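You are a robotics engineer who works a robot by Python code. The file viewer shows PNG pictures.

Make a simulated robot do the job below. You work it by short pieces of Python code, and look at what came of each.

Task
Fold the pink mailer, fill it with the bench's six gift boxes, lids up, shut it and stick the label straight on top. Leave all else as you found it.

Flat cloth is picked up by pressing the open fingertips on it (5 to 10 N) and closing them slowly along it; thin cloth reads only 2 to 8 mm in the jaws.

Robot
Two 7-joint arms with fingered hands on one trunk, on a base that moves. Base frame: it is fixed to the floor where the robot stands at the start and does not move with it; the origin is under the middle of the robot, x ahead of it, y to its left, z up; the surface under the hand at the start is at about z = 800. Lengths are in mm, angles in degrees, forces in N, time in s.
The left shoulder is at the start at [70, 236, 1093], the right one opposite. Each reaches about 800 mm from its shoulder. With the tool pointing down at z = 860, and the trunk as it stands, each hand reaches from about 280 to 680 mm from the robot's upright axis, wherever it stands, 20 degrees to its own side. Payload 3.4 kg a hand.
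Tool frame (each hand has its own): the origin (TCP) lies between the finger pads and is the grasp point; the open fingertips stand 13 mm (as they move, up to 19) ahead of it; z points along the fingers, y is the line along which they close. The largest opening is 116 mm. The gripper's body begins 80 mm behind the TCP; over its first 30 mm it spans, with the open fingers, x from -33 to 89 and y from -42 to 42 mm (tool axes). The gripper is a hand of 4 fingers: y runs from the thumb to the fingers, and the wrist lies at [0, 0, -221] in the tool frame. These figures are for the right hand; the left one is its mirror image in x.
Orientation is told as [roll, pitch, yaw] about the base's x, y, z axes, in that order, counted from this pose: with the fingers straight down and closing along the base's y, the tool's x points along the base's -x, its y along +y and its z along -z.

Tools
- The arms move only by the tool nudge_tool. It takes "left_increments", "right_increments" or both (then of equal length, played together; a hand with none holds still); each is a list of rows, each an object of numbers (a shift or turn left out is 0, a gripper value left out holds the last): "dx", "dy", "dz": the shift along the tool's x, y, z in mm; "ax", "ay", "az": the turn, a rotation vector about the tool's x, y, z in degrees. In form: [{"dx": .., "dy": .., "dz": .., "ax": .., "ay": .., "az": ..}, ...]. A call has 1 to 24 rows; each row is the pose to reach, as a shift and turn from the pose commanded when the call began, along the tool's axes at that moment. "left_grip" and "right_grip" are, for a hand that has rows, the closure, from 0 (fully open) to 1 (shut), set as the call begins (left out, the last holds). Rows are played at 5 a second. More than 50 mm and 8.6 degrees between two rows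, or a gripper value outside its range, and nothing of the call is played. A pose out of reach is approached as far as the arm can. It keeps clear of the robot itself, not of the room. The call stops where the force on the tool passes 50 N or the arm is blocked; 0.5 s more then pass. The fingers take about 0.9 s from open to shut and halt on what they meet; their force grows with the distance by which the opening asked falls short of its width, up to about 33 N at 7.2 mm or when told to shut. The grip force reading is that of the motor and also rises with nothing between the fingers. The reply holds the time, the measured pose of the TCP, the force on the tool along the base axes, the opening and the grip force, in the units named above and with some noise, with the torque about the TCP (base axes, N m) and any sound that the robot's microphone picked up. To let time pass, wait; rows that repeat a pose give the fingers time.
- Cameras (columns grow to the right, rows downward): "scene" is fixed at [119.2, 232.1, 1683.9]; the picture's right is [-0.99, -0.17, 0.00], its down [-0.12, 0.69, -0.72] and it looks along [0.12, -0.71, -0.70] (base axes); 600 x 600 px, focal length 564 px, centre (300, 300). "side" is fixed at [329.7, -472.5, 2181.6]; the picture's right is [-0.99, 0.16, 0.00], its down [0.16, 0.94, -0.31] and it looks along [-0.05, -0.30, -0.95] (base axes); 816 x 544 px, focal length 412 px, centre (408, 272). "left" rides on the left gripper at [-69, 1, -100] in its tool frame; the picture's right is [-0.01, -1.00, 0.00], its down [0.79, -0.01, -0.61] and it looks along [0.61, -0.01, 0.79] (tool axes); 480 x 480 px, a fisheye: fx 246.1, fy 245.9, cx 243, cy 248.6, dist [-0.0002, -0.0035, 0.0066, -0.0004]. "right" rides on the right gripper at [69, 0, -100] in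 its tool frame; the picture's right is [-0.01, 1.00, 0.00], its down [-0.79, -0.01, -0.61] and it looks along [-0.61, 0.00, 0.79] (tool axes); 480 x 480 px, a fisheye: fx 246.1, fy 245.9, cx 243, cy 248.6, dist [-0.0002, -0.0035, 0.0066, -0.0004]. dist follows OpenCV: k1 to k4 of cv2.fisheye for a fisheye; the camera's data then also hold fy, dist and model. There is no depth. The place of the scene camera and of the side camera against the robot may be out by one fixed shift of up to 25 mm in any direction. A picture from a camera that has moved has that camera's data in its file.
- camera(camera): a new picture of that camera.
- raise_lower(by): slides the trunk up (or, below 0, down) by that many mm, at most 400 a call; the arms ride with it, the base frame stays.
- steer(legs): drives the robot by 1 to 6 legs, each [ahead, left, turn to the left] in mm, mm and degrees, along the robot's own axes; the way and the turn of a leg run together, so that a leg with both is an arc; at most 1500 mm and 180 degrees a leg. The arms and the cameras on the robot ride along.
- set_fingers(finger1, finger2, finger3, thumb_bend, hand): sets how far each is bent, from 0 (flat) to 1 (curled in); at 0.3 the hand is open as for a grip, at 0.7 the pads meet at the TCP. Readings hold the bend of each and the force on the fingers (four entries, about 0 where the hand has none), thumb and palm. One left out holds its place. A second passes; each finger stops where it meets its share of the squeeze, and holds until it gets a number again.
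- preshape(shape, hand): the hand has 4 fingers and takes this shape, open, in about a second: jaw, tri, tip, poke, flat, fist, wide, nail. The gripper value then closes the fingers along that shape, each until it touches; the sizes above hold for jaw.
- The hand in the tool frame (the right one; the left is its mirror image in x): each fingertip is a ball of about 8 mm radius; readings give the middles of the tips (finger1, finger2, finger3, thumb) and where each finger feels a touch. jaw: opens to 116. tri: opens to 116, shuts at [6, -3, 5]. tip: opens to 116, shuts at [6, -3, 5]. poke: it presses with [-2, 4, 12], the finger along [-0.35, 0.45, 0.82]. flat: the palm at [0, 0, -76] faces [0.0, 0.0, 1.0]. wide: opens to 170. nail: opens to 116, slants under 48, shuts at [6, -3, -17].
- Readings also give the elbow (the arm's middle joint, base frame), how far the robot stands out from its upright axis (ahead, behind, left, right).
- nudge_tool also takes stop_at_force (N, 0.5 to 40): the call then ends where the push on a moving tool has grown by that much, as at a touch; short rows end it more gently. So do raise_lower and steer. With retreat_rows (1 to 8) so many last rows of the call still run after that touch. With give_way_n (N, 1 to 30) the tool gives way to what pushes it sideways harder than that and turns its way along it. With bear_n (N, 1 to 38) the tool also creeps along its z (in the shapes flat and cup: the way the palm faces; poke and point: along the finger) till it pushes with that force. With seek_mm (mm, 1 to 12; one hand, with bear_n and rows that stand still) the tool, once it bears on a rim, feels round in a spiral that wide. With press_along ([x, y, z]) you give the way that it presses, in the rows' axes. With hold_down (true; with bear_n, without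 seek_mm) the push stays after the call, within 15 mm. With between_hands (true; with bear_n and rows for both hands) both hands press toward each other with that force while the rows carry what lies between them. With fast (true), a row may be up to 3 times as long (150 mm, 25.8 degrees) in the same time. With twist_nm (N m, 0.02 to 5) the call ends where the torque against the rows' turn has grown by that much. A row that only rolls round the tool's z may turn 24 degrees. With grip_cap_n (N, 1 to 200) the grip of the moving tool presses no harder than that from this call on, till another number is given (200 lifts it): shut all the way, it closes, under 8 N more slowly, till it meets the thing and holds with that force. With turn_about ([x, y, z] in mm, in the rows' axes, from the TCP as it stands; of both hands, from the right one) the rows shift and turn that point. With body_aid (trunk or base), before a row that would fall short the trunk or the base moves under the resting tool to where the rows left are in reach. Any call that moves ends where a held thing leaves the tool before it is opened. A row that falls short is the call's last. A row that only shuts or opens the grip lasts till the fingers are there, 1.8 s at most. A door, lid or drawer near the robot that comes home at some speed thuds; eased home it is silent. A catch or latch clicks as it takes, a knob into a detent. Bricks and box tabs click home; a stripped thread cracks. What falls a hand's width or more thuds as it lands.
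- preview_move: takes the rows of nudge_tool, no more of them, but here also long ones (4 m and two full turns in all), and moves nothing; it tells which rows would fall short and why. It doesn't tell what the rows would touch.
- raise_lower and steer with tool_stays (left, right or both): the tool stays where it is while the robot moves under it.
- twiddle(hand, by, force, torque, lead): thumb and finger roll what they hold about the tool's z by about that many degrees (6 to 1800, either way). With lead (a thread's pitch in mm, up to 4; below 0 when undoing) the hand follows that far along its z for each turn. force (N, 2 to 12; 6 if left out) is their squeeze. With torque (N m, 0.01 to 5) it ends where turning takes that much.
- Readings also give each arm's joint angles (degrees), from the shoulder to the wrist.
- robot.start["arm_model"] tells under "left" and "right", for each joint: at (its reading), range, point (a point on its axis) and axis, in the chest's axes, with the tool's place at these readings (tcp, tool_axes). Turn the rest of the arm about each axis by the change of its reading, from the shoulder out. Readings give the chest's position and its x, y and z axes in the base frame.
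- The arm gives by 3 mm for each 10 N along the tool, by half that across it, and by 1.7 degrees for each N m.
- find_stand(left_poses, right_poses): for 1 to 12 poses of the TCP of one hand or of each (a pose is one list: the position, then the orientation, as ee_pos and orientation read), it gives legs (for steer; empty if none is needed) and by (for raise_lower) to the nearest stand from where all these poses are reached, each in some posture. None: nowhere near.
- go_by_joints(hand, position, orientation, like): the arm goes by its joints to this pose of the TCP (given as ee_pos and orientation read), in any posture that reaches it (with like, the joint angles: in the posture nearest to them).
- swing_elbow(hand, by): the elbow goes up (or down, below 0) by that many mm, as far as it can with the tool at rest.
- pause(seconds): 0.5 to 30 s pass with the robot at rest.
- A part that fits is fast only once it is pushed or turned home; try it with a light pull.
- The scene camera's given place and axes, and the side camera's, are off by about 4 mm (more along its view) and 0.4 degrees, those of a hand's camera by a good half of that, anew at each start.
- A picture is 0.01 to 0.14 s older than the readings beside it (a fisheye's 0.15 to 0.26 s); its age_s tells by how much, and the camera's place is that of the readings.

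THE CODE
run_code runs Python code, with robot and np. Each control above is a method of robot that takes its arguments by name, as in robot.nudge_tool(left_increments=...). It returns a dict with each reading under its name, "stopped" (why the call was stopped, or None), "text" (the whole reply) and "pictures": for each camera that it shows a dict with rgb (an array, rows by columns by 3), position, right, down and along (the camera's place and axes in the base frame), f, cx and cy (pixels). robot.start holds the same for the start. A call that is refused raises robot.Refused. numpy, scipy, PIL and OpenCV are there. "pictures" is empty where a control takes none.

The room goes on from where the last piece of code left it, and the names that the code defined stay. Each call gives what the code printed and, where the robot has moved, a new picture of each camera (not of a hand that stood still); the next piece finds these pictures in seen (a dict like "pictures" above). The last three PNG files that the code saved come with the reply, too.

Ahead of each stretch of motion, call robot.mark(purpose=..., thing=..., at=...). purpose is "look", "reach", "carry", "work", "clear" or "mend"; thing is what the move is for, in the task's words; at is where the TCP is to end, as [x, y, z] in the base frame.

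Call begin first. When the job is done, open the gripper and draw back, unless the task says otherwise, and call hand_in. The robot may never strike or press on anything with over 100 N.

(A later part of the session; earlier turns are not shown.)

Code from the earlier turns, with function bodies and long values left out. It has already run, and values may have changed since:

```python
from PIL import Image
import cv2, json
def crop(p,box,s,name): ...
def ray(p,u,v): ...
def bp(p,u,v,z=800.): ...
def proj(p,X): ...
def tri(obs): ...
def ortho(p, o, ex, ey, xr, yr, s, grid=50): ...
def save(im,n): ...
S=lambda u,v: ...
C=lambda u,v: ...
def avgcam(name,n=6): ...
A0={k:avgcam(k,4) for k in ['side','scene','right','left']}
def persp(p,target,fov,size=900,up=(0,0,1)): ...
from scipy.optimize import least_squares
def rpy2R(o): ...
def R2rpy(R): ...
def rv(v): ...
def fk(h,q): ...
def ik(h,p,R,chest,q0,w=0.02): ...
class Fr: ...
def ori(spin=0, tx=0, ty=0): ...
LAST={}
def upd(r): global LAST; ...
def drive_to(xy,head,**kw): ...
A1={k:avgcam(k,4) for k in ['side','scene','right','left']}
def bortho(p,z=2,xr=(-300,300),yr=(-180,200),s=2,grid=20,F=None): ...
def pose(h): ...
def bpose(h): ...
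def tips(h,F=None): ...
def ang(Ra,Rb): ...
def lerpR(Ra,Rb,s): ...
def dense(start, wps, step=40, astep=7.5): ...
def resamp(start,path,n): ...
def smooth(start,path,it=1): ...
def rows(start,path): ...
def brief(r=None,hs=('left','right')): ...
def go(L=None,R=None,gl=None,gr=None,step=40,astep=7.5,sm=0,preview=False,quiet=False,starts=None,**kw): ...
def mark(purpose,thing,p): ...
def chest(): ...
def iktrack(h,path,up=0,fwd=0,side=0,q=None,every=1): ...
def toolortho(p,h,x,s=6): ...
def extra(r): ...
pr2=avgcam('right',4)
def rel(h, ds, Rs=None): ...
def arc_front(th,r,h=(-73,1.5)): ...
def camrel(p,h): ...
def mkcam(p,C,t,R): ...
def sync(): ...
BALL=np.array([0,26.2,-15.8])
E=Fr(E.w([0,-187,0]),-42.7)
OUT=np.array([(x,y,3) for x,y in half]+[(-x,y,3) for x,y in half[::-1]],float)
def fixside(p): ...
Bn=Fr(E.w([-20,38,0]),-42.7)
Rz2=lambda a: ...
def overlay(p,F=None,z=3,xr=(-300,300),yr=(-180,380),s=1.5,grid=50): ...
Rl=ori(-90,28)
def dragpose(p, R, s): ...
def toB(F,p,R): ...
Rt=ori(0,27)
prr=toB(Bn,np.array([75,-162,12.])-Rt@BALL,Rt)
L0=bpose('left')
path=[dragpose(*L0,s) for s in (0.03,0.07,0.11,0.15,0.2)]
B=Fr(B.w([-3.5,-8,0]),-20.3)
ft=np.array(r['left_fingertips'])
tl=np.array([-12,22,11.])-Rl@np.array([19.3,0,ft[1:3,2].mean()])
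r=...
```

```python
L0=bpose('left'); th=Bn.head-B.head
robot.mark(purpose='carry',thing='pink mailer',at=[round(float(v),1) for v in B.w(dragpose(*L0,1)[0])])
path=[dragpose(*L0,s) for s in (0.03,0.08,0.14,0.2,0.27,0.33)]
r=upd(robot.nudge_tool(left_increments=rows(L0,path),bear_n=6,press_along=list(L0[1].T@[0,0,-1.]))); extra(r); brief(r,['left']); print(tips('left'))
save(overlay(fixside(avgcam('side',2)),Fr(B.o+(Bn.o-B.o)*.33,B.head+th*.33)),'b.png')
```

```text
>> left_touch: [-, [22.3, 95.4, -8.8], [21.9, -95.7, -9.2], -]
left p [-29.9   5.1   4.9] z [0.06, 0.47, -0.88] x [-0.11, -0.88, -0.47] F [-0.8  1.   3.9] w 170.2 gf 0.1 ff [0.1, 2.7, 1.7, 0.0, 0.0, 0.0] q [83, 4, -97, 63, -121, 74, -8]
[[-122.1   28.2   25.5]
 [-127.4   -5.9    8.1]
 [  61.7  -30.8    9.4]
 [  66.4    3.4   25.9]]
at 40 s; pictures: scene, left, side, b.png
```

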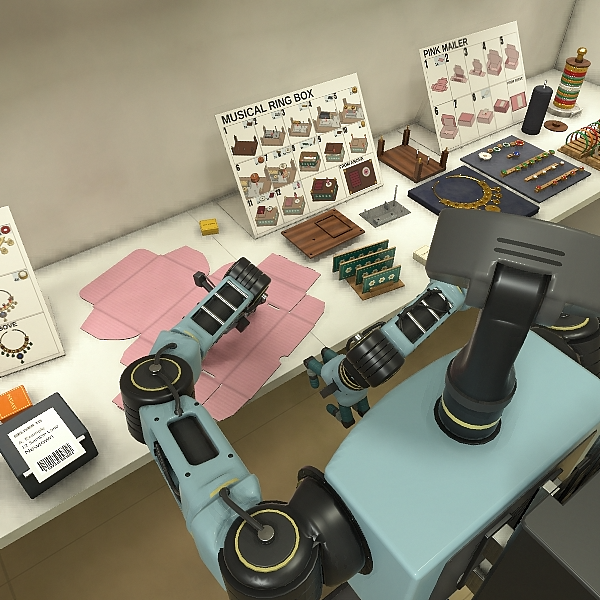

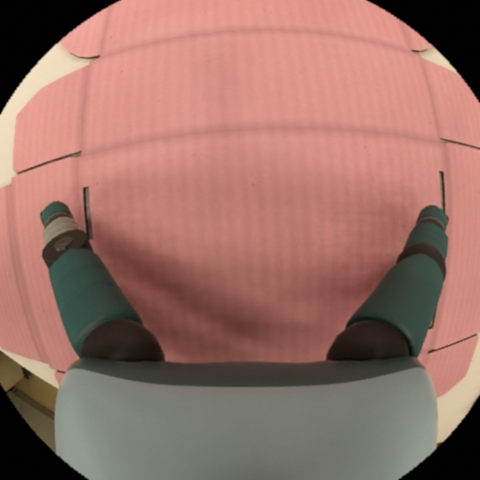

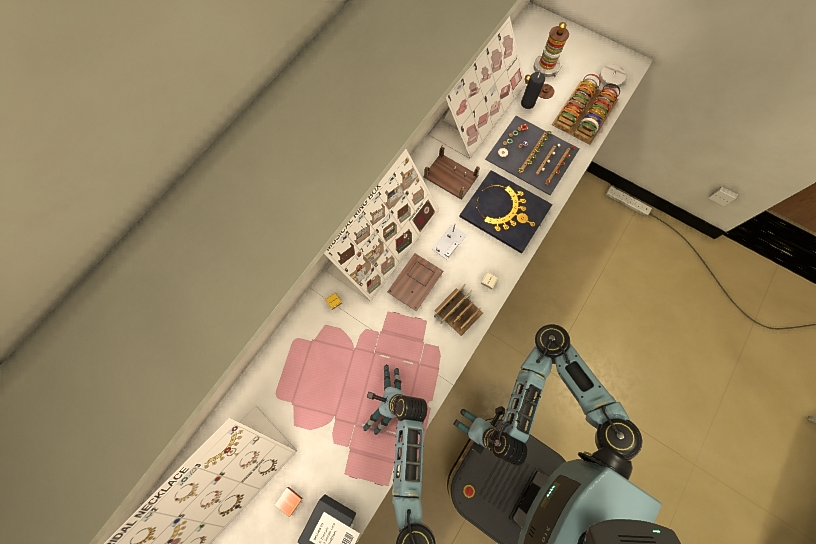

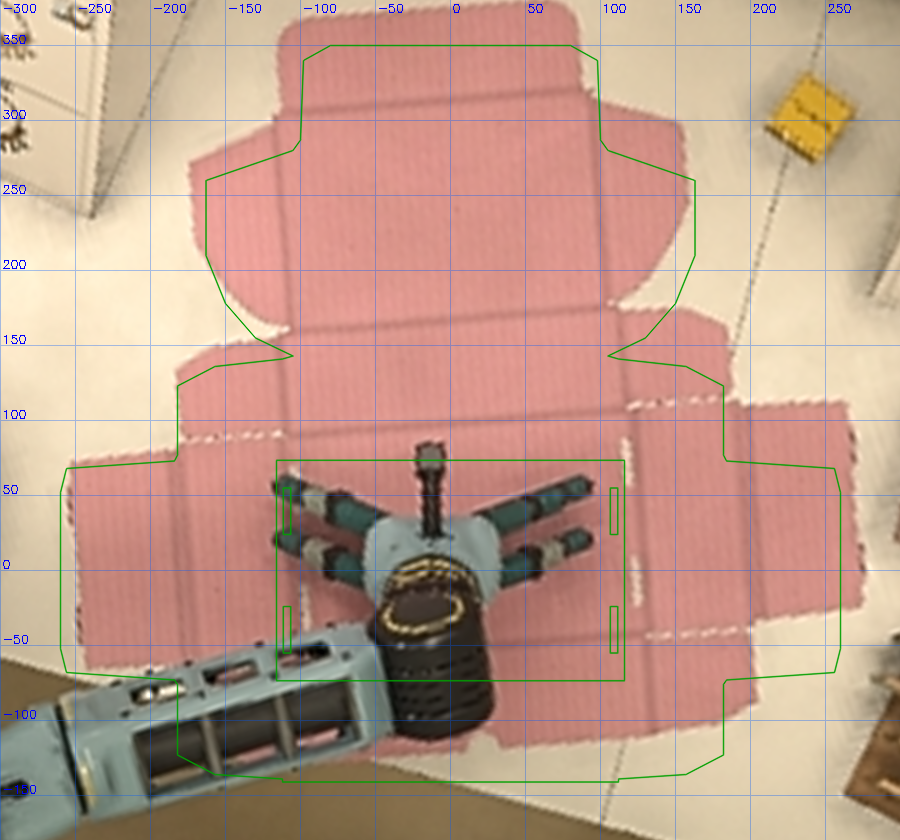

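```python
from scipy.ndimage import map_coordinates, gaussian_filter
from scipy.optimize import minimize
def pinkness(rgb):
    a=rgb.astype(float)+1; rg=a[...,0]/a[...,1]; bg=a[...,2]/a[...,1]
    return np.clip((rg-1.12)/0.3,0,1)*np.clip((bg-0.72)/0.15,0,1)
def fitblank(p,F0,outl=None,zz=3):
    outl=OUT if outl is None else outl
    pk=pinkness(p['rgb']); P_=[];N_=[]
    for a,b in zip(outl,np.roll(outl,-1,0)):
        L=np.linalg.norm(b-a)
        if L<8: continue
        d=(b-a)/L
        for s in np.arange(3,L-2,5): P_.append(a+d*s); N_.append([d[1],-d[0],0])
    P_=np.array(P_);N_=np.array(N_); x=np.zeros(3)
    for sg,off in ((5,14),(2,7),(0.8,3.5)):
        g=gaussian_filter(pk,sg)
        def f(x):
            F=Fr(F0.w([x[0],x[1],0]),F0.head+x[2]/4)
            a=proj(p,F.w(P_-N_*off)); b=proj(p,F.w(P_+N_*off))
            return -np.mean(map_coordinates(g,[a[:,1],a[:,0]],order=1)-map_coordinates(g,[b[:,1],b[:,0]],order=1))
        x=minimize(f,x,method='Nelder-Mead',options=dict(initial_simplex=x+np.vstack([np.zeros(3),np.eye(3)*off]),xatol=0.05,fatol=1e-5)).x
    return Fr(F0.w([x[0],x[1],0]),F0.head+x[2]/4)
B=fitblank(fixside(avgcam('side',2)),Fr(B.o+(Bn.o-B.o)*.17,B.head+th*.17)); print(E.l(B.o),B.head); print(tips('left'))
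L0=bpose('left'); th=Bn.head-B.head
r=upd(robot.nudge_tool(left_increments=rel('left',[[0,0,-2],[0,0,-2.5]]),bear_n=13,press_along=list(L0[1].T@[0,0,-1.]))); extra(r); brief(r,['left'])
L0=bpose('left')
path=[dragpose(*L0,s) for s in np.linspace(0,0.3,9)[1:]]
r=upd(robot.nudge_tool(left_increments=rows(L0,path),bear_n=13,press_along=list(L0[1].T@[0,0,-1.]))); extra(r); brief(r,['left'])
Fx=Fr(B.o+(Bn.o-B.o)*.3,B.head+th*.3); print('expected',E.l(Fx.o),Fx.head)
B=fitblank(fixside(avgcam('side',2)),Fr(B.o+(Bn.o-B.o)*.22,B.head+th*.22)); print(E.l(B.o),B.head); print(tips('left'))
```

```text
[ -2.7 158.    0. ] -23.196755072609765
[[-114.1   40.    25.5]
 [-117.6    5.7    8.1]
 [  72.5   -9.6    9.4]
 [  75.4   24.8   25.9]]
  >> left_touch: [-, [20.5, 94.3, -9.0], [21.1, -95.1, -9.8], -]
left p [-21.2  21.1   4.4] z [0.03, 0.47, -0.88] x [-0.07, -0.88, -0.47] F [ 0.6  1.2 12.9] w 169.9 gf 0.0 ff [0.1, 7.2, 5.7, 0.0, 0.0, 0.0] q [83, 4, -97, 62, -121, 74, -9]
  >> left_touch: [-, [21.4, 94.0, -7.9], [20.9, -94.3, -7.4], -]
left p [-34.   -7.1   5.3] z [0.08, 0.47, -0.88] x [-0.16, -0.87, -0.47] F [ 2.6  3.6 14.8] w 169.8 gf 0.1 ff [0.0, 8.1, 6.0, 0.0, 0.1, 0.0] q [84, 11, -98, 78, -123, 74, -6]
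expected [ -7.9 122.    0. ] -29.047728550826836
[ -3.9 148.9   0. ] -24.153675368661016
[[-121.2   26.6   25.9]
 [-126.3   -7.     7.3]
 [  59.5  -37.2    8. ]
 [  66.3   -4.7   26.5]]
at 43 s; pictures: scene, left, side
```

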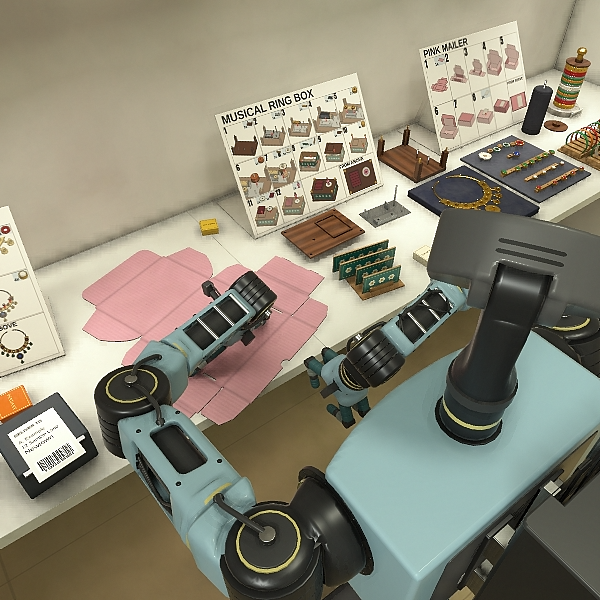

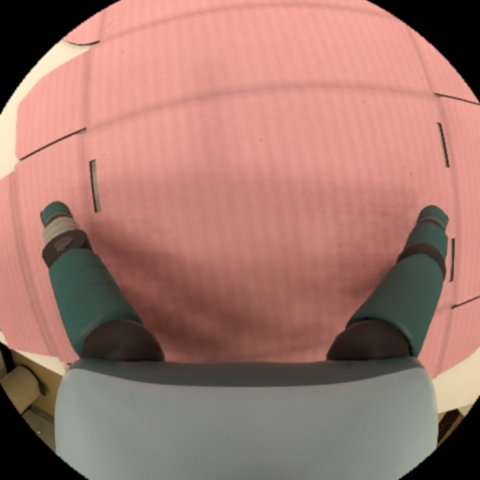

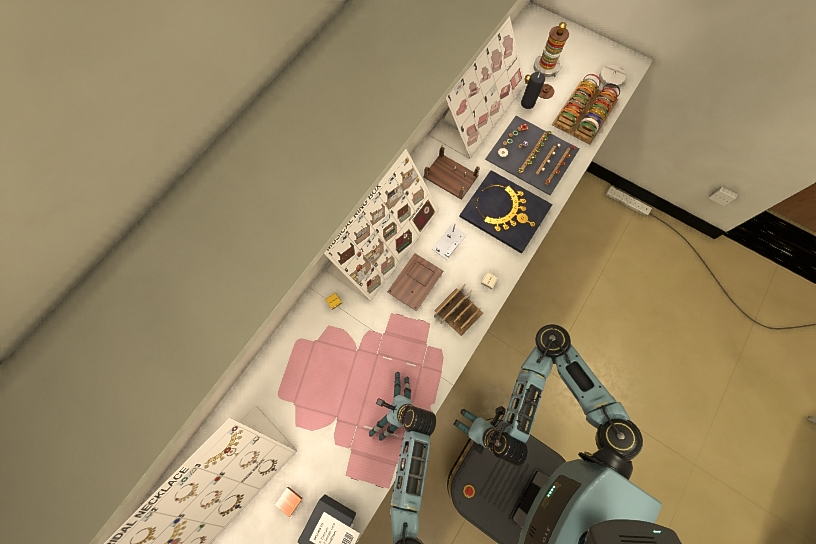

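```python
# left: lift and draw back; the base comes 100 mm nearer afterwards
fw=E.R@np.array([0,100.,0]); fwB=B.R.T@fw
lp=np.array([-122,-165,14.])-Rt@BALL          # left pre-pose (after the drive)
rp=np.array([35,28,34.])
q=iktrack('left',[(lp,Rt),(lp+[0,25,-22],Rt)],fwd=fwB[1],side=fwB[0])
q=iktrack('right',[(rp,ori(-45)),(rp,ori(-90))],fwd=fwB[1],side=fwB[0])
Lw=[(bpose('left')[0]+[0,-10,35],None),(lp-fwB+[0,30,30],ori(-20,27)),(lp-fwB+[0,0,10],Rt)]
Rw=[(bpose('right')[0]+[20,30,45],ori(-40,15)),(rp-fwB+[0,0,15],ori(-90))]
r=go(L=Lw,R=Rw,sm=1,preview=True)
```

```text
[-122.  -134.5   11.8] [  65   23  -91  133 -138  113  121] 0.0 elb [-378.  -71.  181.]
[-122.  -109.5  -10.2] [  65   26  -93  129 -140  107  118] 0.0 elb [-393.  -71.  182.]
[35. 28. 34.] [  74   11  -71   68   69  -98 -102] 0.0 elb [ 179. -239.  225.]
[35. 28. 34.] [  71   11  -67   68   65 -100  -58] 0.0 elb [ 175. -240.  216.]
15 rows; every row is in reach
left fingertips at the last pose, as now bent (base frame): [[161.0, -230.0, 784.0], [145.0, -265.0, 784.0], [298.0, -334.0, 870.0], [314.0, -299.0, 871.0]]
right fingertips at the last pose, as now bent (base frame): [[312.0, -466.0, 864.0], [347.0, -481.0, 864.0], [326.0, -528.0, 863.0], [292.0, -513.0, 864.0]]
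at 43 s; pictures: scene, side
```

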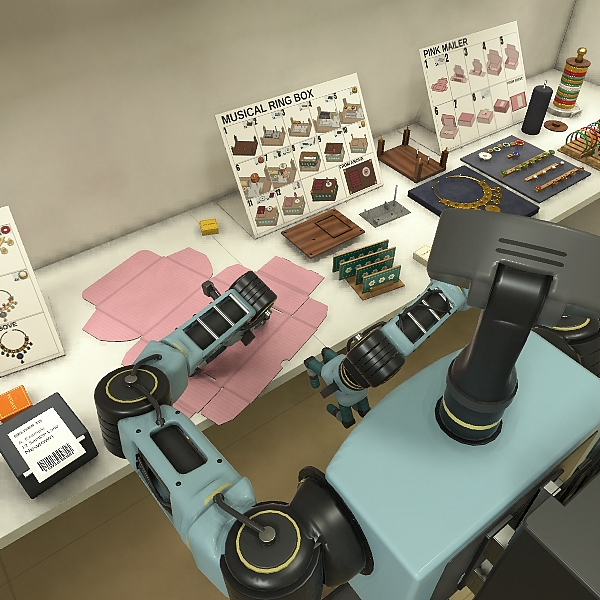

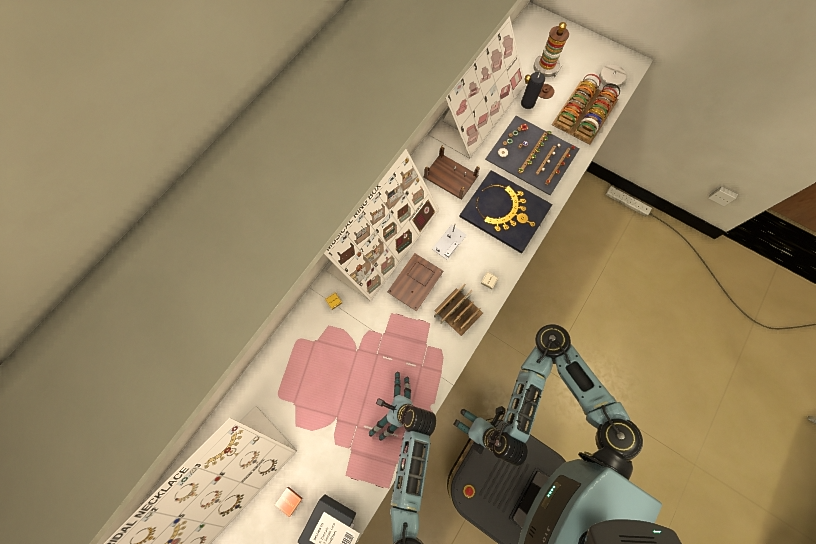

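```python
fw=E.R@np.array([0,85.,0]); fwB=B.R.T@fw
mark('reach','pink mailer front wall',lp)
r=go(L=[(bpose('left')[0]+[-10,-20,45],None)],step=28,quiet=True)
r=upd(robot.preshape(shape='nail',hand='left'))
Lw=[(lp-fwB+[0,40,35],ori(-25,27)),(lp-fwB+[0,0,12],Rt)]
Rw=[(bpose('right')[0]+[25,35,50],ori(-45,15)),(rp-fwB+[0,0,12],ori(-90))]
r=go(L=Lw,R=Rw,sm=1,gl=0.68,gr=0)
x,y,h=LAST['robot x, y, heading']
r=drive_to(np.array([x,y])+fw[:2],h); extra(r); brief(); print(tips('left'),tips('right'))
pl=avgcam('left',3); pr=avgcam('right',3)
save(overlay(pl,None,3,(-260,20),(-200,20),4,20),'a.png'); save(overlay(pr,None,3,(-200,260),(-100,200),2.5,20),'b.png')
```

```text
left p [-149.3 -214.9   23.1] z [0.0, 0.45, -0.89] x [1.0, -0.0, 0.0] F [-0.8 -0.  -0.2] w 38.0 gf 0.1 ff [0.0, 0.0, 0.0, 0.0, 0.1, 0.0] q [83, 23, -100, 132, -125, 102, 128]
right p [  6.  -51.1  46. ] z [0.0, -0.0, -1.0] x [0.0, -1.0, 0.0] F [-0.4 -0.2  0.5] w 116.1 gf 0.1 ff [0.1, 0.1, 0.1, 0.0, 0.0, 0.0] q [76, 9, -71, 63, 69, -98, -59]
left p [-123.7 -134.4   23.4] z [-0.0, 0.45, -0.89] x [1.0, 0.0, 0.0] F [ 0.8 -0.2  0.2] w 38.0 gf 0.1 ff [0.0, 0.0, 0.0, 0.0, 0.1, 0.1] q [83, 23, -100, 132, -125, 102, 128]
right p [34.  27.7 47.4] z [0.0, -0.0, -1.0] x [0.0, -1.0, 0.0] F [-0.4  0.8  0.5] w 116.1 gf 0.1 ff [0.0, 0.0, 0.1, 0.1, 0.0, 0.0] q [76, 9, -70, 64, 69, -98, -59]
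[[-142.6 -163.7   28.3]
 [-104.5 -164.3   25.5]
 [-104.4 -118.3   49.2]
 [-142.6 -118.8   49. ]] [[-31.8   9.   43.6]
 [-32.6  46.4  41.8]
 [100.2  46.6  42.8]
 [100.    8.7  42.1]]
at 51 s; pictures: scene, right, left, side, a.png, b.png
```

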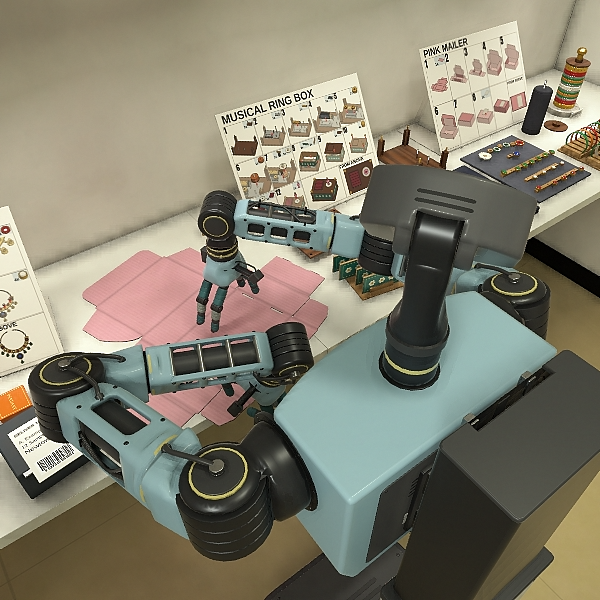

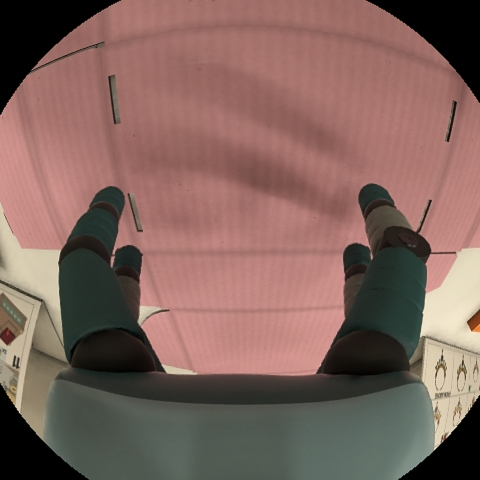

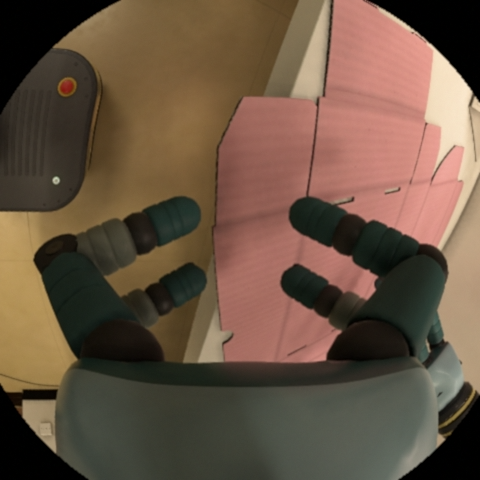

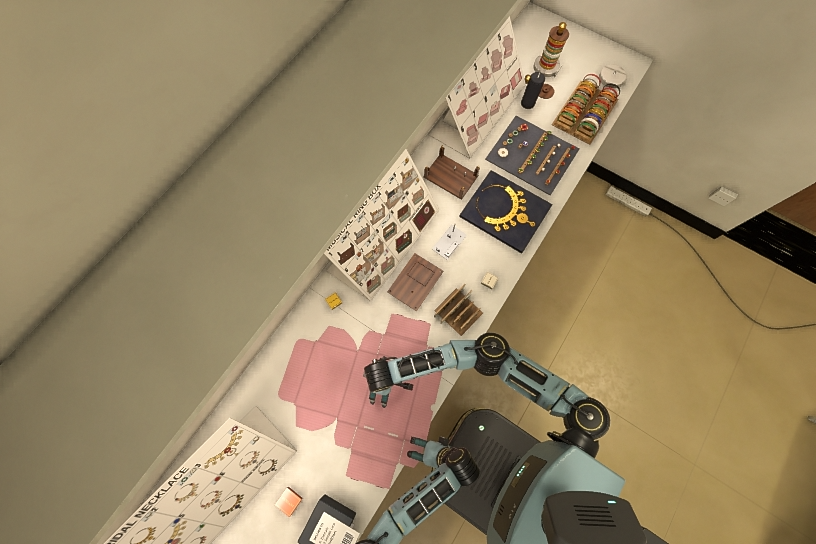

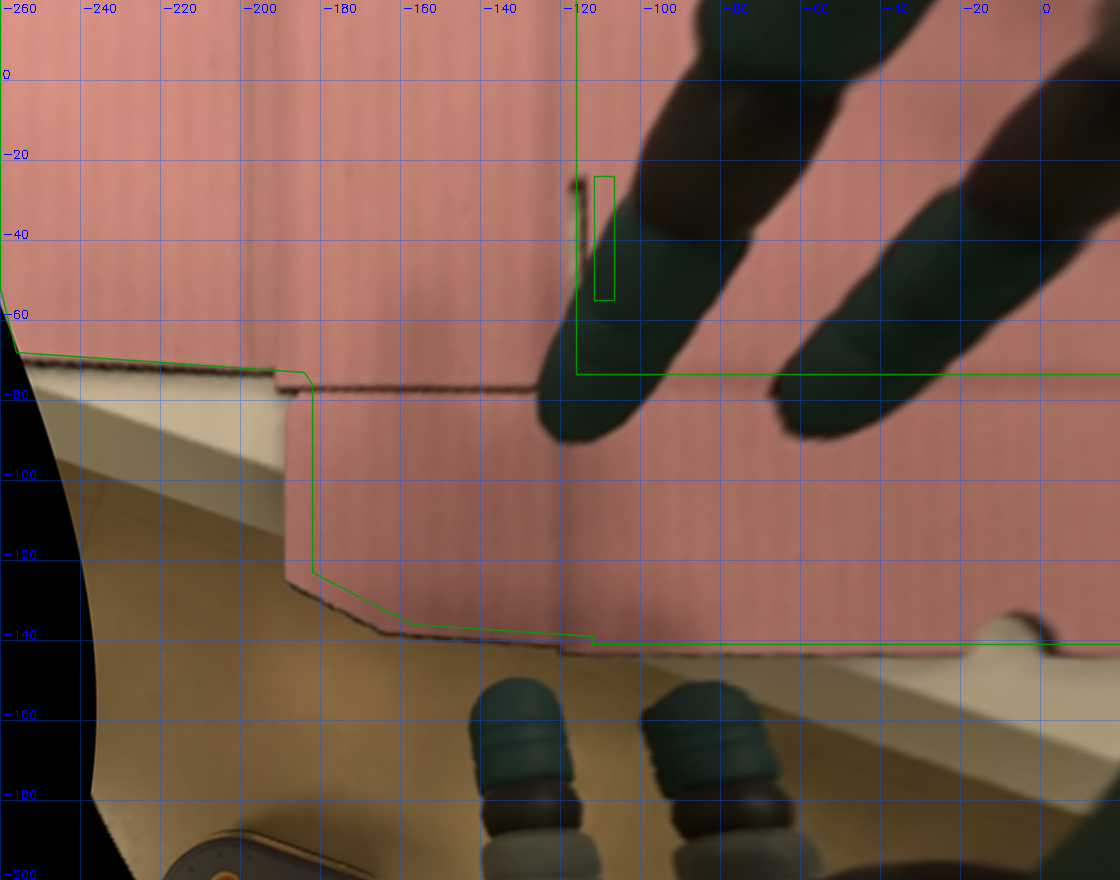

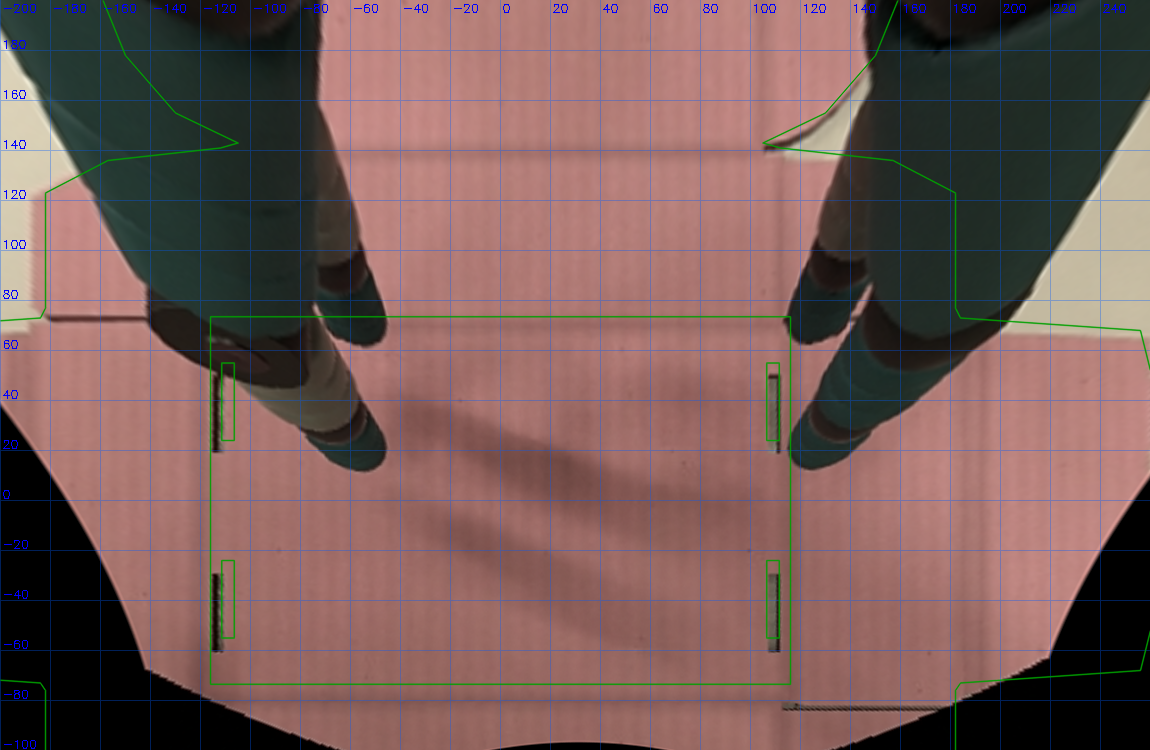

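```python
ps=avgcam('side',3)
# half outline, counter-clockwise; straight pieces only
V0=np.array([(15,-141.),(110,-141),(114,-139),(157,-136),(182,-123),(182,-80),(186,-71),(256,-68),(256,-20),(256,20),(256,68),(186,71),(182,82),(182,123),(157,136),(114,139),(163,215),(163,260),(107,280),(100,292),(98,335),(78,350),(0,350),(106.5,24),(111.5,24),(111.5,55),(106.5,55)])
SEG=[(0,1),(2,3),(3,4),(4,5),(6,7),(8,9),(10,11),(12,13),(13,14),(14,15),(16,17),(17,18),(19,20),(21,22)]
SL=[(24,23),(25,24),(26,25),(23,26)]
def segs(V):
    out=[]
    for sx in (1,-1):
        for a,b in SEG: out.append((V[a]*[sx,1],V[b]*[sx,1],sx))
        for sy in (1,-1):
            for a,b in SL: out.append((V[a]*[sx,sy],V[b]*[sx,sy],sx*sy))
    return out
def measure(p,F,V,rng=8,slots=True):
    m=p['rgb'][...,0].astype(float)-p['rgb'][...,1]; obs=[]; ts=np.arange(-rng-3,rng+3.01,0.25)
    for k,(a,b,sg) in enumerate(segs(V)):
        isslot=(k%22)>=14
        if isslot and not slots: continue
        L=np.linalg.norm(b-a); d=(b-a)/L; n=np.array([d[1],-d[0]])*sg
        for s in (np.arange(5,L-4,5) if L>10 else [L/2]):
            q=a+d*s+ts[:,None]*n; uv=proj(p,F.w(np.c_[q,np.full(len(q),3)]))
            if np.isnan(uv).any() or uv.min()<2 or uv[:,0].max()>m.shape[1]-3 or uv[:,1].max()>m.shape[0]-3: continue
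            if p.get('model') and np.hypot(uv[:,0]-243,uv[:,1]-248).max()>262: continue
            v=map_coordinates(m,[uv[:,1],uv[:,0]],order=1); hi=np.median(v[:8])
            if hi<35 or v[:8].min()<0.8*hi: continue
            i=np.argmax(v<0.62*hi)
            if i<8 or i>len(v)-10: continue
            lo=v[i:i+14].min()
            if lo<-2 or lo>0.45*hi: continue
            thr=(hi+max(lo,0))/2; i=np.argmax(v<thr); f=(v[i-1]-thr)/(v[i-1]-v[i])
            obs.append((k,*(uv[i-1]+(uv[i]-uv[i-1])*f)))
    return np.array(obs)
def corr(p,c):
    # c: shift along the camera's own axes (mm) and turn (deg)
    A=np.array([p['right'],p['down'],p['along']]).T; q=dict(p)
    q['position']=np.array(p['position'])+A@c[:3]; A=A@rv(c[3:6]); q['right'],q['down'],q['along']=A.T; return q
def rays(p,uv):
    if p.get('model')=='fisheye':
        x=(uv[:,0]-p['cx'])/p['f']; y=(uv[:,1]-p['cy'])/p['fy']; td=np.hypot(x,y)+1e-9; th=td.copy(); k=p['dist']
        for _ in range(8): th=td/(1+k[0]*th**2+k[1]*th**4+k[2]*th**6+k[3]*th**8)
        d=np.c_[x/td*np.sin(th),y/td*np.sin(th),np.cos(th)]
    else: d=np.c_[(uv[:,0]-p['cx'])/p['f'],(uv[:,1]-p['cy'])/p['f'],np.ones(len(uv))]
    return d@np.array([p['right'],p['down'],p['along']])
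F0=Fr([404.8,-544.9,800],-21.0); F1=Fr(B.w([-3,-2,0]),B.head)
views=[('right',A0['right'],0),('left',A1['left'],0),('right',pr2,0),('side',A0['side'],0),('left',A0['left'],0),('left',pl,1),('right',pr,1),('side',ps,1),('scene',A0['scene'],0)]
names=['left','right','side','scene']; Fs=[F0,F1]
C0={n:np.zeros(6) for n in names}
A=lambda p:np.array([p['right'],p['down'],p['along']])
C0['side'][:3]=A(A0['side'])@[-2.5,-5.5,0]; C0['scene'][:3]=A(A0['scene'])@[-25,18,0]
def unpack(x):
    C={n:x[6*i:6*i+6] for i,n in enumerate(names)}
    FF=[Fr(F.w([x[24+3*i],x[25+3*i],0]),F.head+x[26+3*i]) for i,F in enumerate(Fs)]
    return C,FF,V0+x[30:30+V0.size].reshape(-1,2),x[30+V0.size:]
x=np.r_[np.concatenate([C0[n] for n in names]),np.zeros(6),np.zeros(V0.size),np.zeros(6*len(views))]
for it,rng in enumerate((9,4)):
    C,FF,V,_=unpack(x)
    OB=[measure(corr(p,C[n]),FF[e],V,rng,slots=(it>0 and n in('left','right'))) for n,p,e in views]; print([len(o) for o in OB])
    def res(x,det=False):
        C,FF,V,dv=unpack(x); S=segs(V); a=np.array([s[0] for s in S]); b=np.array([s[1] for s in S]); d=(b-a)/np.linalg.norm(b-a,axis=1)[:,None]; out=[]
        for j,((n,p,e),o) in enumerate(zip(views,OB)):
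            if not len(o): continue
            q=corr(p,C[n]+(dv[6*j:6*j+6] if p.get('model') else 0)); w=rays(q,o[:,1:]); X=FF[e].l(q['position']+w*((803-q['position'][2])/w[:,2])[:,None])[:,:2]; k=o[:,0].astype(int)
            r=(X[:,0]-a[k,0])*d[k,1]-(X[:,1]-a[k,1])*d[k,0]
            if det: print(n,e,len(r),np.median(abs(r)).round(2))
            out.append(r/0.8)
        pri=np.r_[x[:12]/np.tile([2.5]*3+[.25]*3,2),x[12:24]/np.tile([20]*3+[.4]*3,2),x[30:30+V0.size]/3,dv/np.tile([.5]*3+[.1]*3,len(views))]
        return np.r_[np.concatenate(out),pri]
    x=least_squares(res,x,loss='soft_l1',max_nfev=25).x
_=res(x,True); CAL,FF,V1,_=unpack(x)
print({n:np.round(c,2).tolist() for n,c in CAL.items()}); print([(F.o,round(F.head,2)) for F in FF]); print(B.l(FF[1].o)); print(V1.tolist().__repr__()[:0],np.round(V1,1).tolist())
```

```text
[140, 133, 45, 252, 60, 90, 39, 227, 254]
[173, 171, 60, 249, 61, 108, 83, 228, 254]
right 0 173 0.12
left 0 171 0.17
right 0 60 0.12
side 0 249 0.15
left 0 61 0.09
left 1 108 0.17
right 1 83 0.22
side 1 228 0.17
scene 0 254 0.14
{'left': [0.88, 2.46, 0.79, -0.32, -0.28, -0.2], 'right': [1.69, 1.03, 3.37, -0.09, 0.02, 0.04], 'side': [-0.8, 6.05, 13.04, 0.25, 0.05, -0.0], 'scene': [9.66, 15.23, 13.51, -0.03, 0.35, -0.36]}
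[(array([ 402.8, -546.1,  800. ]), np.float64(-20.85)), (array([ 379.6, -517.2,  800. ]), np.float64(-24.26))]
[-2.9 -2.4  0. ]
 [[15.0, -141.5], [110.0, -141.5], [114.0, -139.3], [157.4, -136.3], [182.2, -123.8], [182.3, -80.0], [186.0, -70.8], [256.0, -67.6], [256.4, -20.0], [256.5, 20.0], [256.0, 68.1], [186.0, 70.9], [182.1, 82.0], [182.2, 123.9], [157.0, 136.7], [114.0, 139.4], [163.3, 215.0], [162.7, 259.1], [106.8, 279.4], [99.7, 292.0], [99.0, 335.0], [78.0, 348.2], [-0.0, 348.2], [106.7, 24.2], [111.8, 23.4], [111.8, 54.8], [106.7, 54.3]]
at 51 s; pictures: none, as the robot has not moved
```

```python
B=FF[1]
LOG=[]
def cam(n,k=2):
    p=corr(avgcam(n,k),CAL[n]); p['name']=n; LOG.append((LAST['t'],p)); return p
def cs(n): 
    p=corr(seen[n],CAL[n]); p['name']=n; return p
mark('work','pink mailer',[35,28,16])
r=go(R=[([35,28,23],ori(-90))],step=14,quiet=True)
r=upd(robot.nudge_tool(right_increments=[{'dz':6},{'dz':9},{'dz':11},{'dz':11},{'dz':11}],bear_n=16,hold_down=True)); extra(r); brief(r)
pl=cam('left'); im=overlay(pl,None,1.4,(-260,60),(-200,-40),4,20)
# bench edge as assumed
e=B.l(E.w([[-400,0,0],[400,0,0]])); cv2.line(im,tuple(((e[0,:2]-[-260,-40])*[4,-4]).astype(int)),tuple(((e[1,:2]-[-260,-40])*[4,-4]).astype(int)),(255,0,0),1)
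save(im,'a.png')
```

```text
>> right_touch: [[19.2, 67.1, 9.9], [-19.0, 67.2, 9.2], [-19.2, -66.9, 9.6], [19.4, -67.5, 9.4]]
left p [-120.6 -132.5   23.4] z [0.0, 0.45, -0.89] x [1.0, 0.0, 0.0] F [-0.3  0.3  0.4] w 38.0 gf 0.0 ff [0.0, 0.0, 0.0, 0.1, 0.0, 0.0] q [83, 23, -100, 132, -125, 102, 128]
right p [33.2 28.1 13.5] z [0.0, -0.0, -1.0] x [0.01, -1.0, 0.0] F [ 1.2 -1.  19. ] w 115.6 gf 0.0 ff [6.2, 2.9, 4.6, 0.0, 4.9, 0.1] q [72, 9, -72, 62, 67, -95, -60]
at 54 s; pictures: scene, right, side, a.png
```

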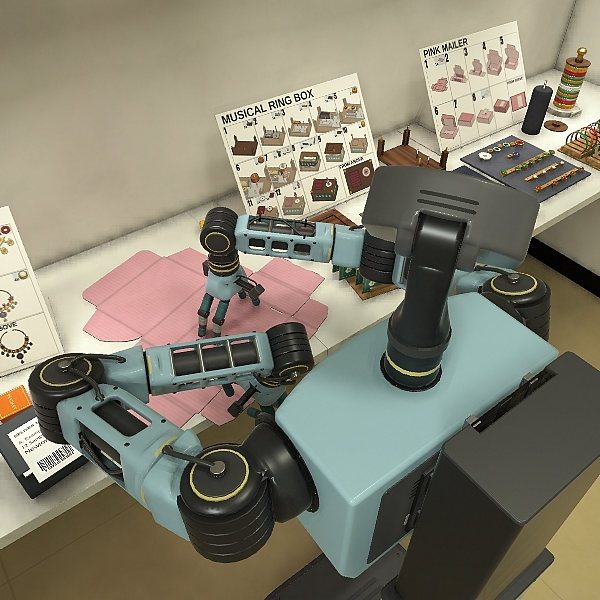

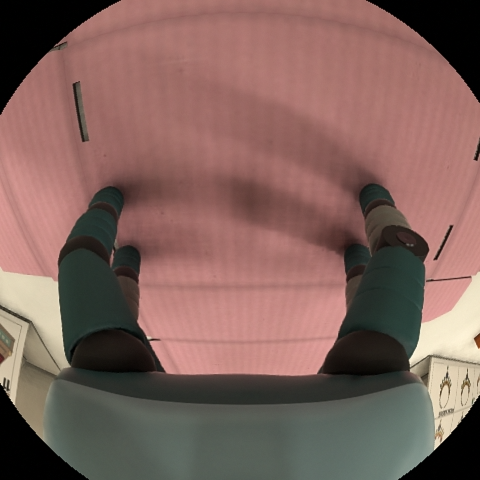

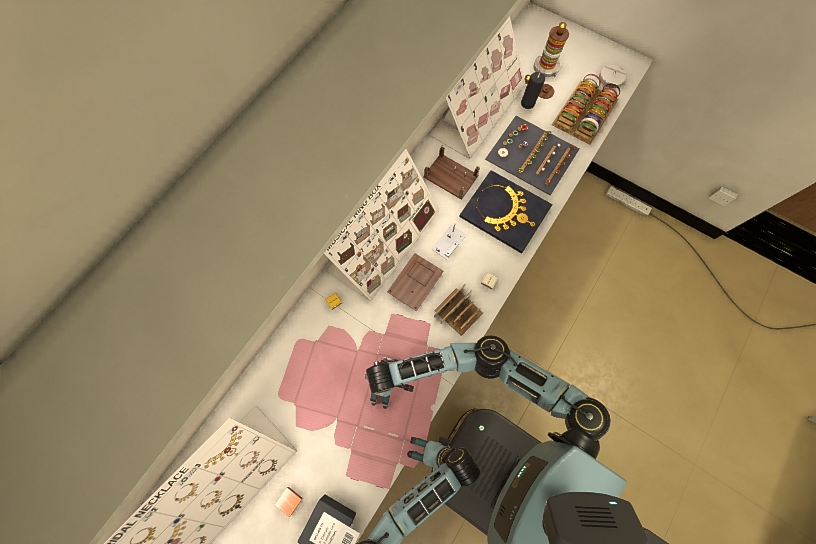

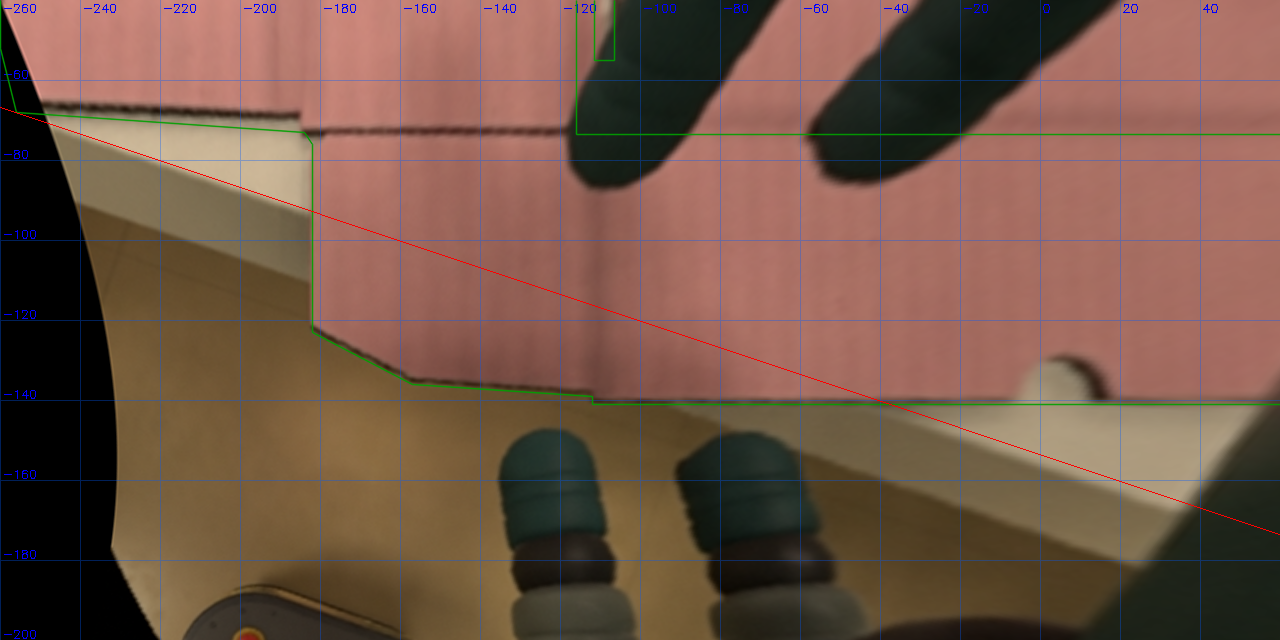

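```python
def ball_front(th,r=60,X=-120,off=9):
    t=np.radians(th); return np.array([X,-73.5-r*np.cos(t)-off*np.sin(t),2.2+r*np.sin(t)-off*np.cos(t)])
mark('work','pink mailer front wall',ball_front(45)-Rt@BALL)
W=[(np.array([-120,-158,2.])-Rt@BALL,Rt,14),(np.array([-120,-153,-8.5])-Rt@BALL,Rt,12),(np.array([-120,-135,-8.5])-Rt@BALL,Rt,10)]
W+=[(ball_front(t)-Rt@BALL,Rt) for t in (4,12,22,33,45)]
r=go(L=W); print(tips('left'))
```

```text
>> left_touch: [[-18.3, 20.3, -19.4], [18.7, 21.9, -18.6], -, -]
  >> right_touch: [[18.9, 66.2, 9.8], [-17.8, 66.8, 11.0], [-18.5, -66.6, 11.2], [19.5, -67.0, 10.3]]
left p [-119.7  -92.2   34.9] z [0.0, 0.46, -0.89] x [1.0, -0.0, -0.0] F [-1.1 -1.2 -6. ] w 38.8 gf 0.0 ff [0.7, 4.6, 0.0, 0.0, 0.1, 0.0] q [85, 28, -98, 129, -124, 99, 120]
[[-138.5 -122.9   37.4]
 [-101.4 -124.6   35.8]
 [-100.3  -76.6   60.9]
 [-138.5  -76.8   60.7]]
at 56 s; pictures: scene, left, side
```

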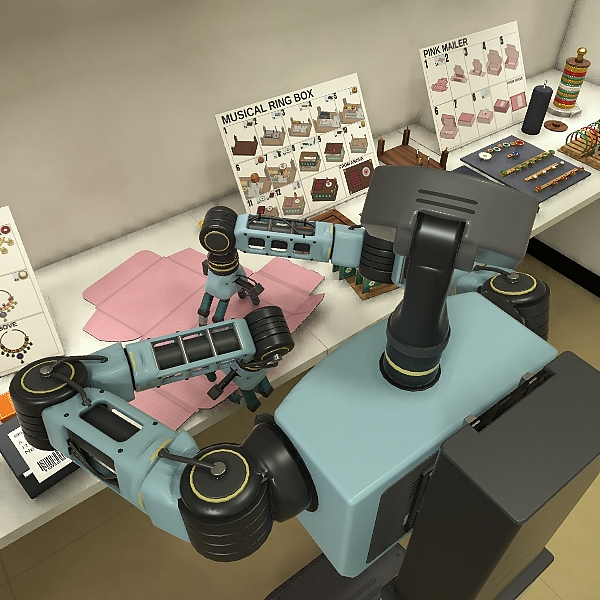

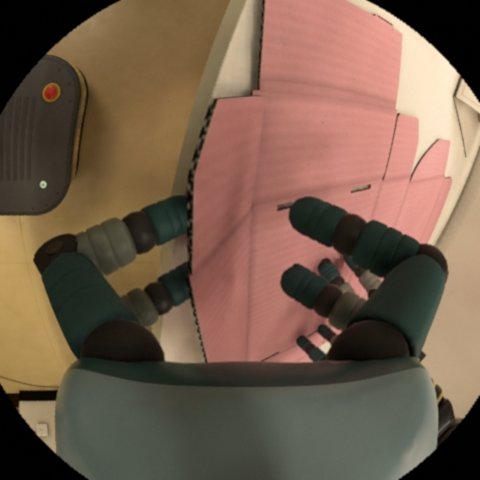

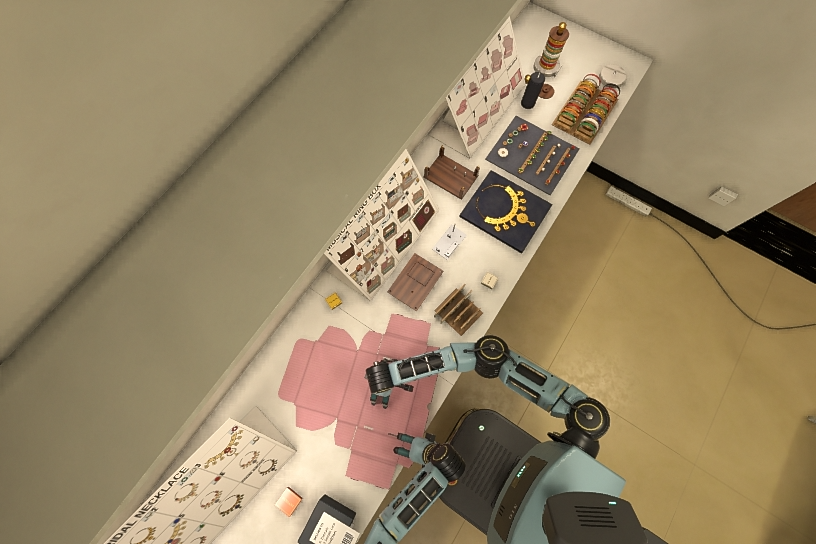

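```python
ZM=2.2
def hinge(T,p,ax,deg):
    R=rv(np.array(ax,float)*deg); H=np.eye(4); H[:3,:3]=R; H[:3,3]=np.array(p,float)-R@np.array(p,float); return T@H
def P3(l,sx=1,sy=1): return np.array([(x*sx,y*sy,ZM) for x,y in l],float)
def model(a):
    g=lambda k:a.get(k,0.); T0=np.eye(4); T0[:3,:3]=rv([g('tx'),g('ty'),g('tz')]); T0[:3,3]=[g('x'),g('y'),g('z')]
    M={}; T={}
    def add(n,Tn,pts): T[n]=Tn; M[n]=pts@Tn[:3,:3].T+Tn[:3,3]
    add('base',T0,P3([(116,73.5),(-116,73.5),(-116,-73.5),(116,-73.5)]))
    ear=[(112,75),(112,139.4),(157,136.5),(182.2,123.8),(182.2,80),(178,76)]
    for n,sy in (('f',-1),('b',1)):
        Tw=hinge(T0,[0,73.5*sy,ZM],[sy,0,0],g(n)); add(n,Tw,P3([(112,73.5),(112,141.6),(-112,141.6),(-112,73.5)],1,sy))
        for m,sx in (('r',1),('l',-1)):
            add(n+m,hinge(Tw,[112*sx,0,ZM],[0,-sx,0],g(n+m)),P3(ear,sx,sy))
    Tl=hinge(T['b'],[0,141.8,ZM],[1,0,0],g('lid')); add('lid',Tl,P3([(105,141.8),(105,287),(-105,287),(-105,141.8)]))
    add('tuck',hinge(Tl,[0,287,ZM],[1,0,0],g('tuck')),P3([(100,287),(99,335),(92,345),(78,348.2),(-78,348.2),(-92,345),(-99,335),(-100,287)]))
    for m,sx in (('r',1),('l',-1)):
        add('d'+m,hinge(Tl,[105*sx,0,ZM],[0,-sx,0],g('d'+m)),P3([(105,144),(128,153),(148,177),(163,210),(163,259),(105,280)],sx))
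        To=hinge(T0,[116*sx,0,ZM],[0,-sx,0],g('o'+m)); add('o'+m,To,P3([(116,73.5),(184.5,73.5),(184.5,-73.5),(116,-73.5)],sx))
        Ts=hinge(To,[184.5*sx,0,ZM],[0,-sx,0],g('s'+m)); add('s'+m,Ts,P3([(184.5,71),(191,71),(191,-71),(184.5,-71)],sx))
        add('i'+m,hinge(Ts,[191*sx,0,ZM],[0,-sx,0],g('i'+m)),P3([(191,70.7),(256.4,68),(256.4,53),(260,51),(260,27),(256.4,25),(256.4,-25),(260,-27),(260,-51),(256.4,-53),(256.4,-68),(191,-70.7)],sx))
        for k,sy in (('1',-1),('2',1)): add('slot'+m+k,T0,P3([(106.7,24),(111.8,24),(111.8,54.6),(106.7,54.6)],sx,sy))
    return M,T
def draw(p,a,box=None,s=2.5,only=None,col=(0,255,0)):
    H,W_=p['rgb'].shape[:2]; box=box or (0,0,W_,H)
    im=np.array(Image.fromarray(p['rgb']).crop(box).resize((int((box[2]-box[0])*s),int((box[3]-box[1])*s)),Image.LANCZOS)); ov=im.copy()
    M,_=model(a)
    for n,pts in M.items():
        if only and n not in only: continue
        for u,v in zip(pts,np.roll(pts,-1,0)):
            uv=proj(p,B.w(u+np.linspace(0,1,14)[:,None]*(v-u)))
            if np.isnan(uv).any(): continue
            uv=(uv+0.5-box[:2])*s-0.5
            cv2.polylines(ov,[np.clip(uv*16,-1e6,1e6).astype(np.int32)],False,col,1,cv2.LINE_AA,4)
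    return cv2.addWeighted(ov,0.7,im,0.3,0)
ST={'f':45}
pl=cam('left'); save(draw(pl,ST,(100,0,480,380),3),'a.png')
save(draw(cam('side'),ST,(320,300,460,500),5),'b.png')
save(draw(cam('right'),ST,None,2),'c.png')
```

```text
at 56 s; pictures: a.png, b.png, c.png
```

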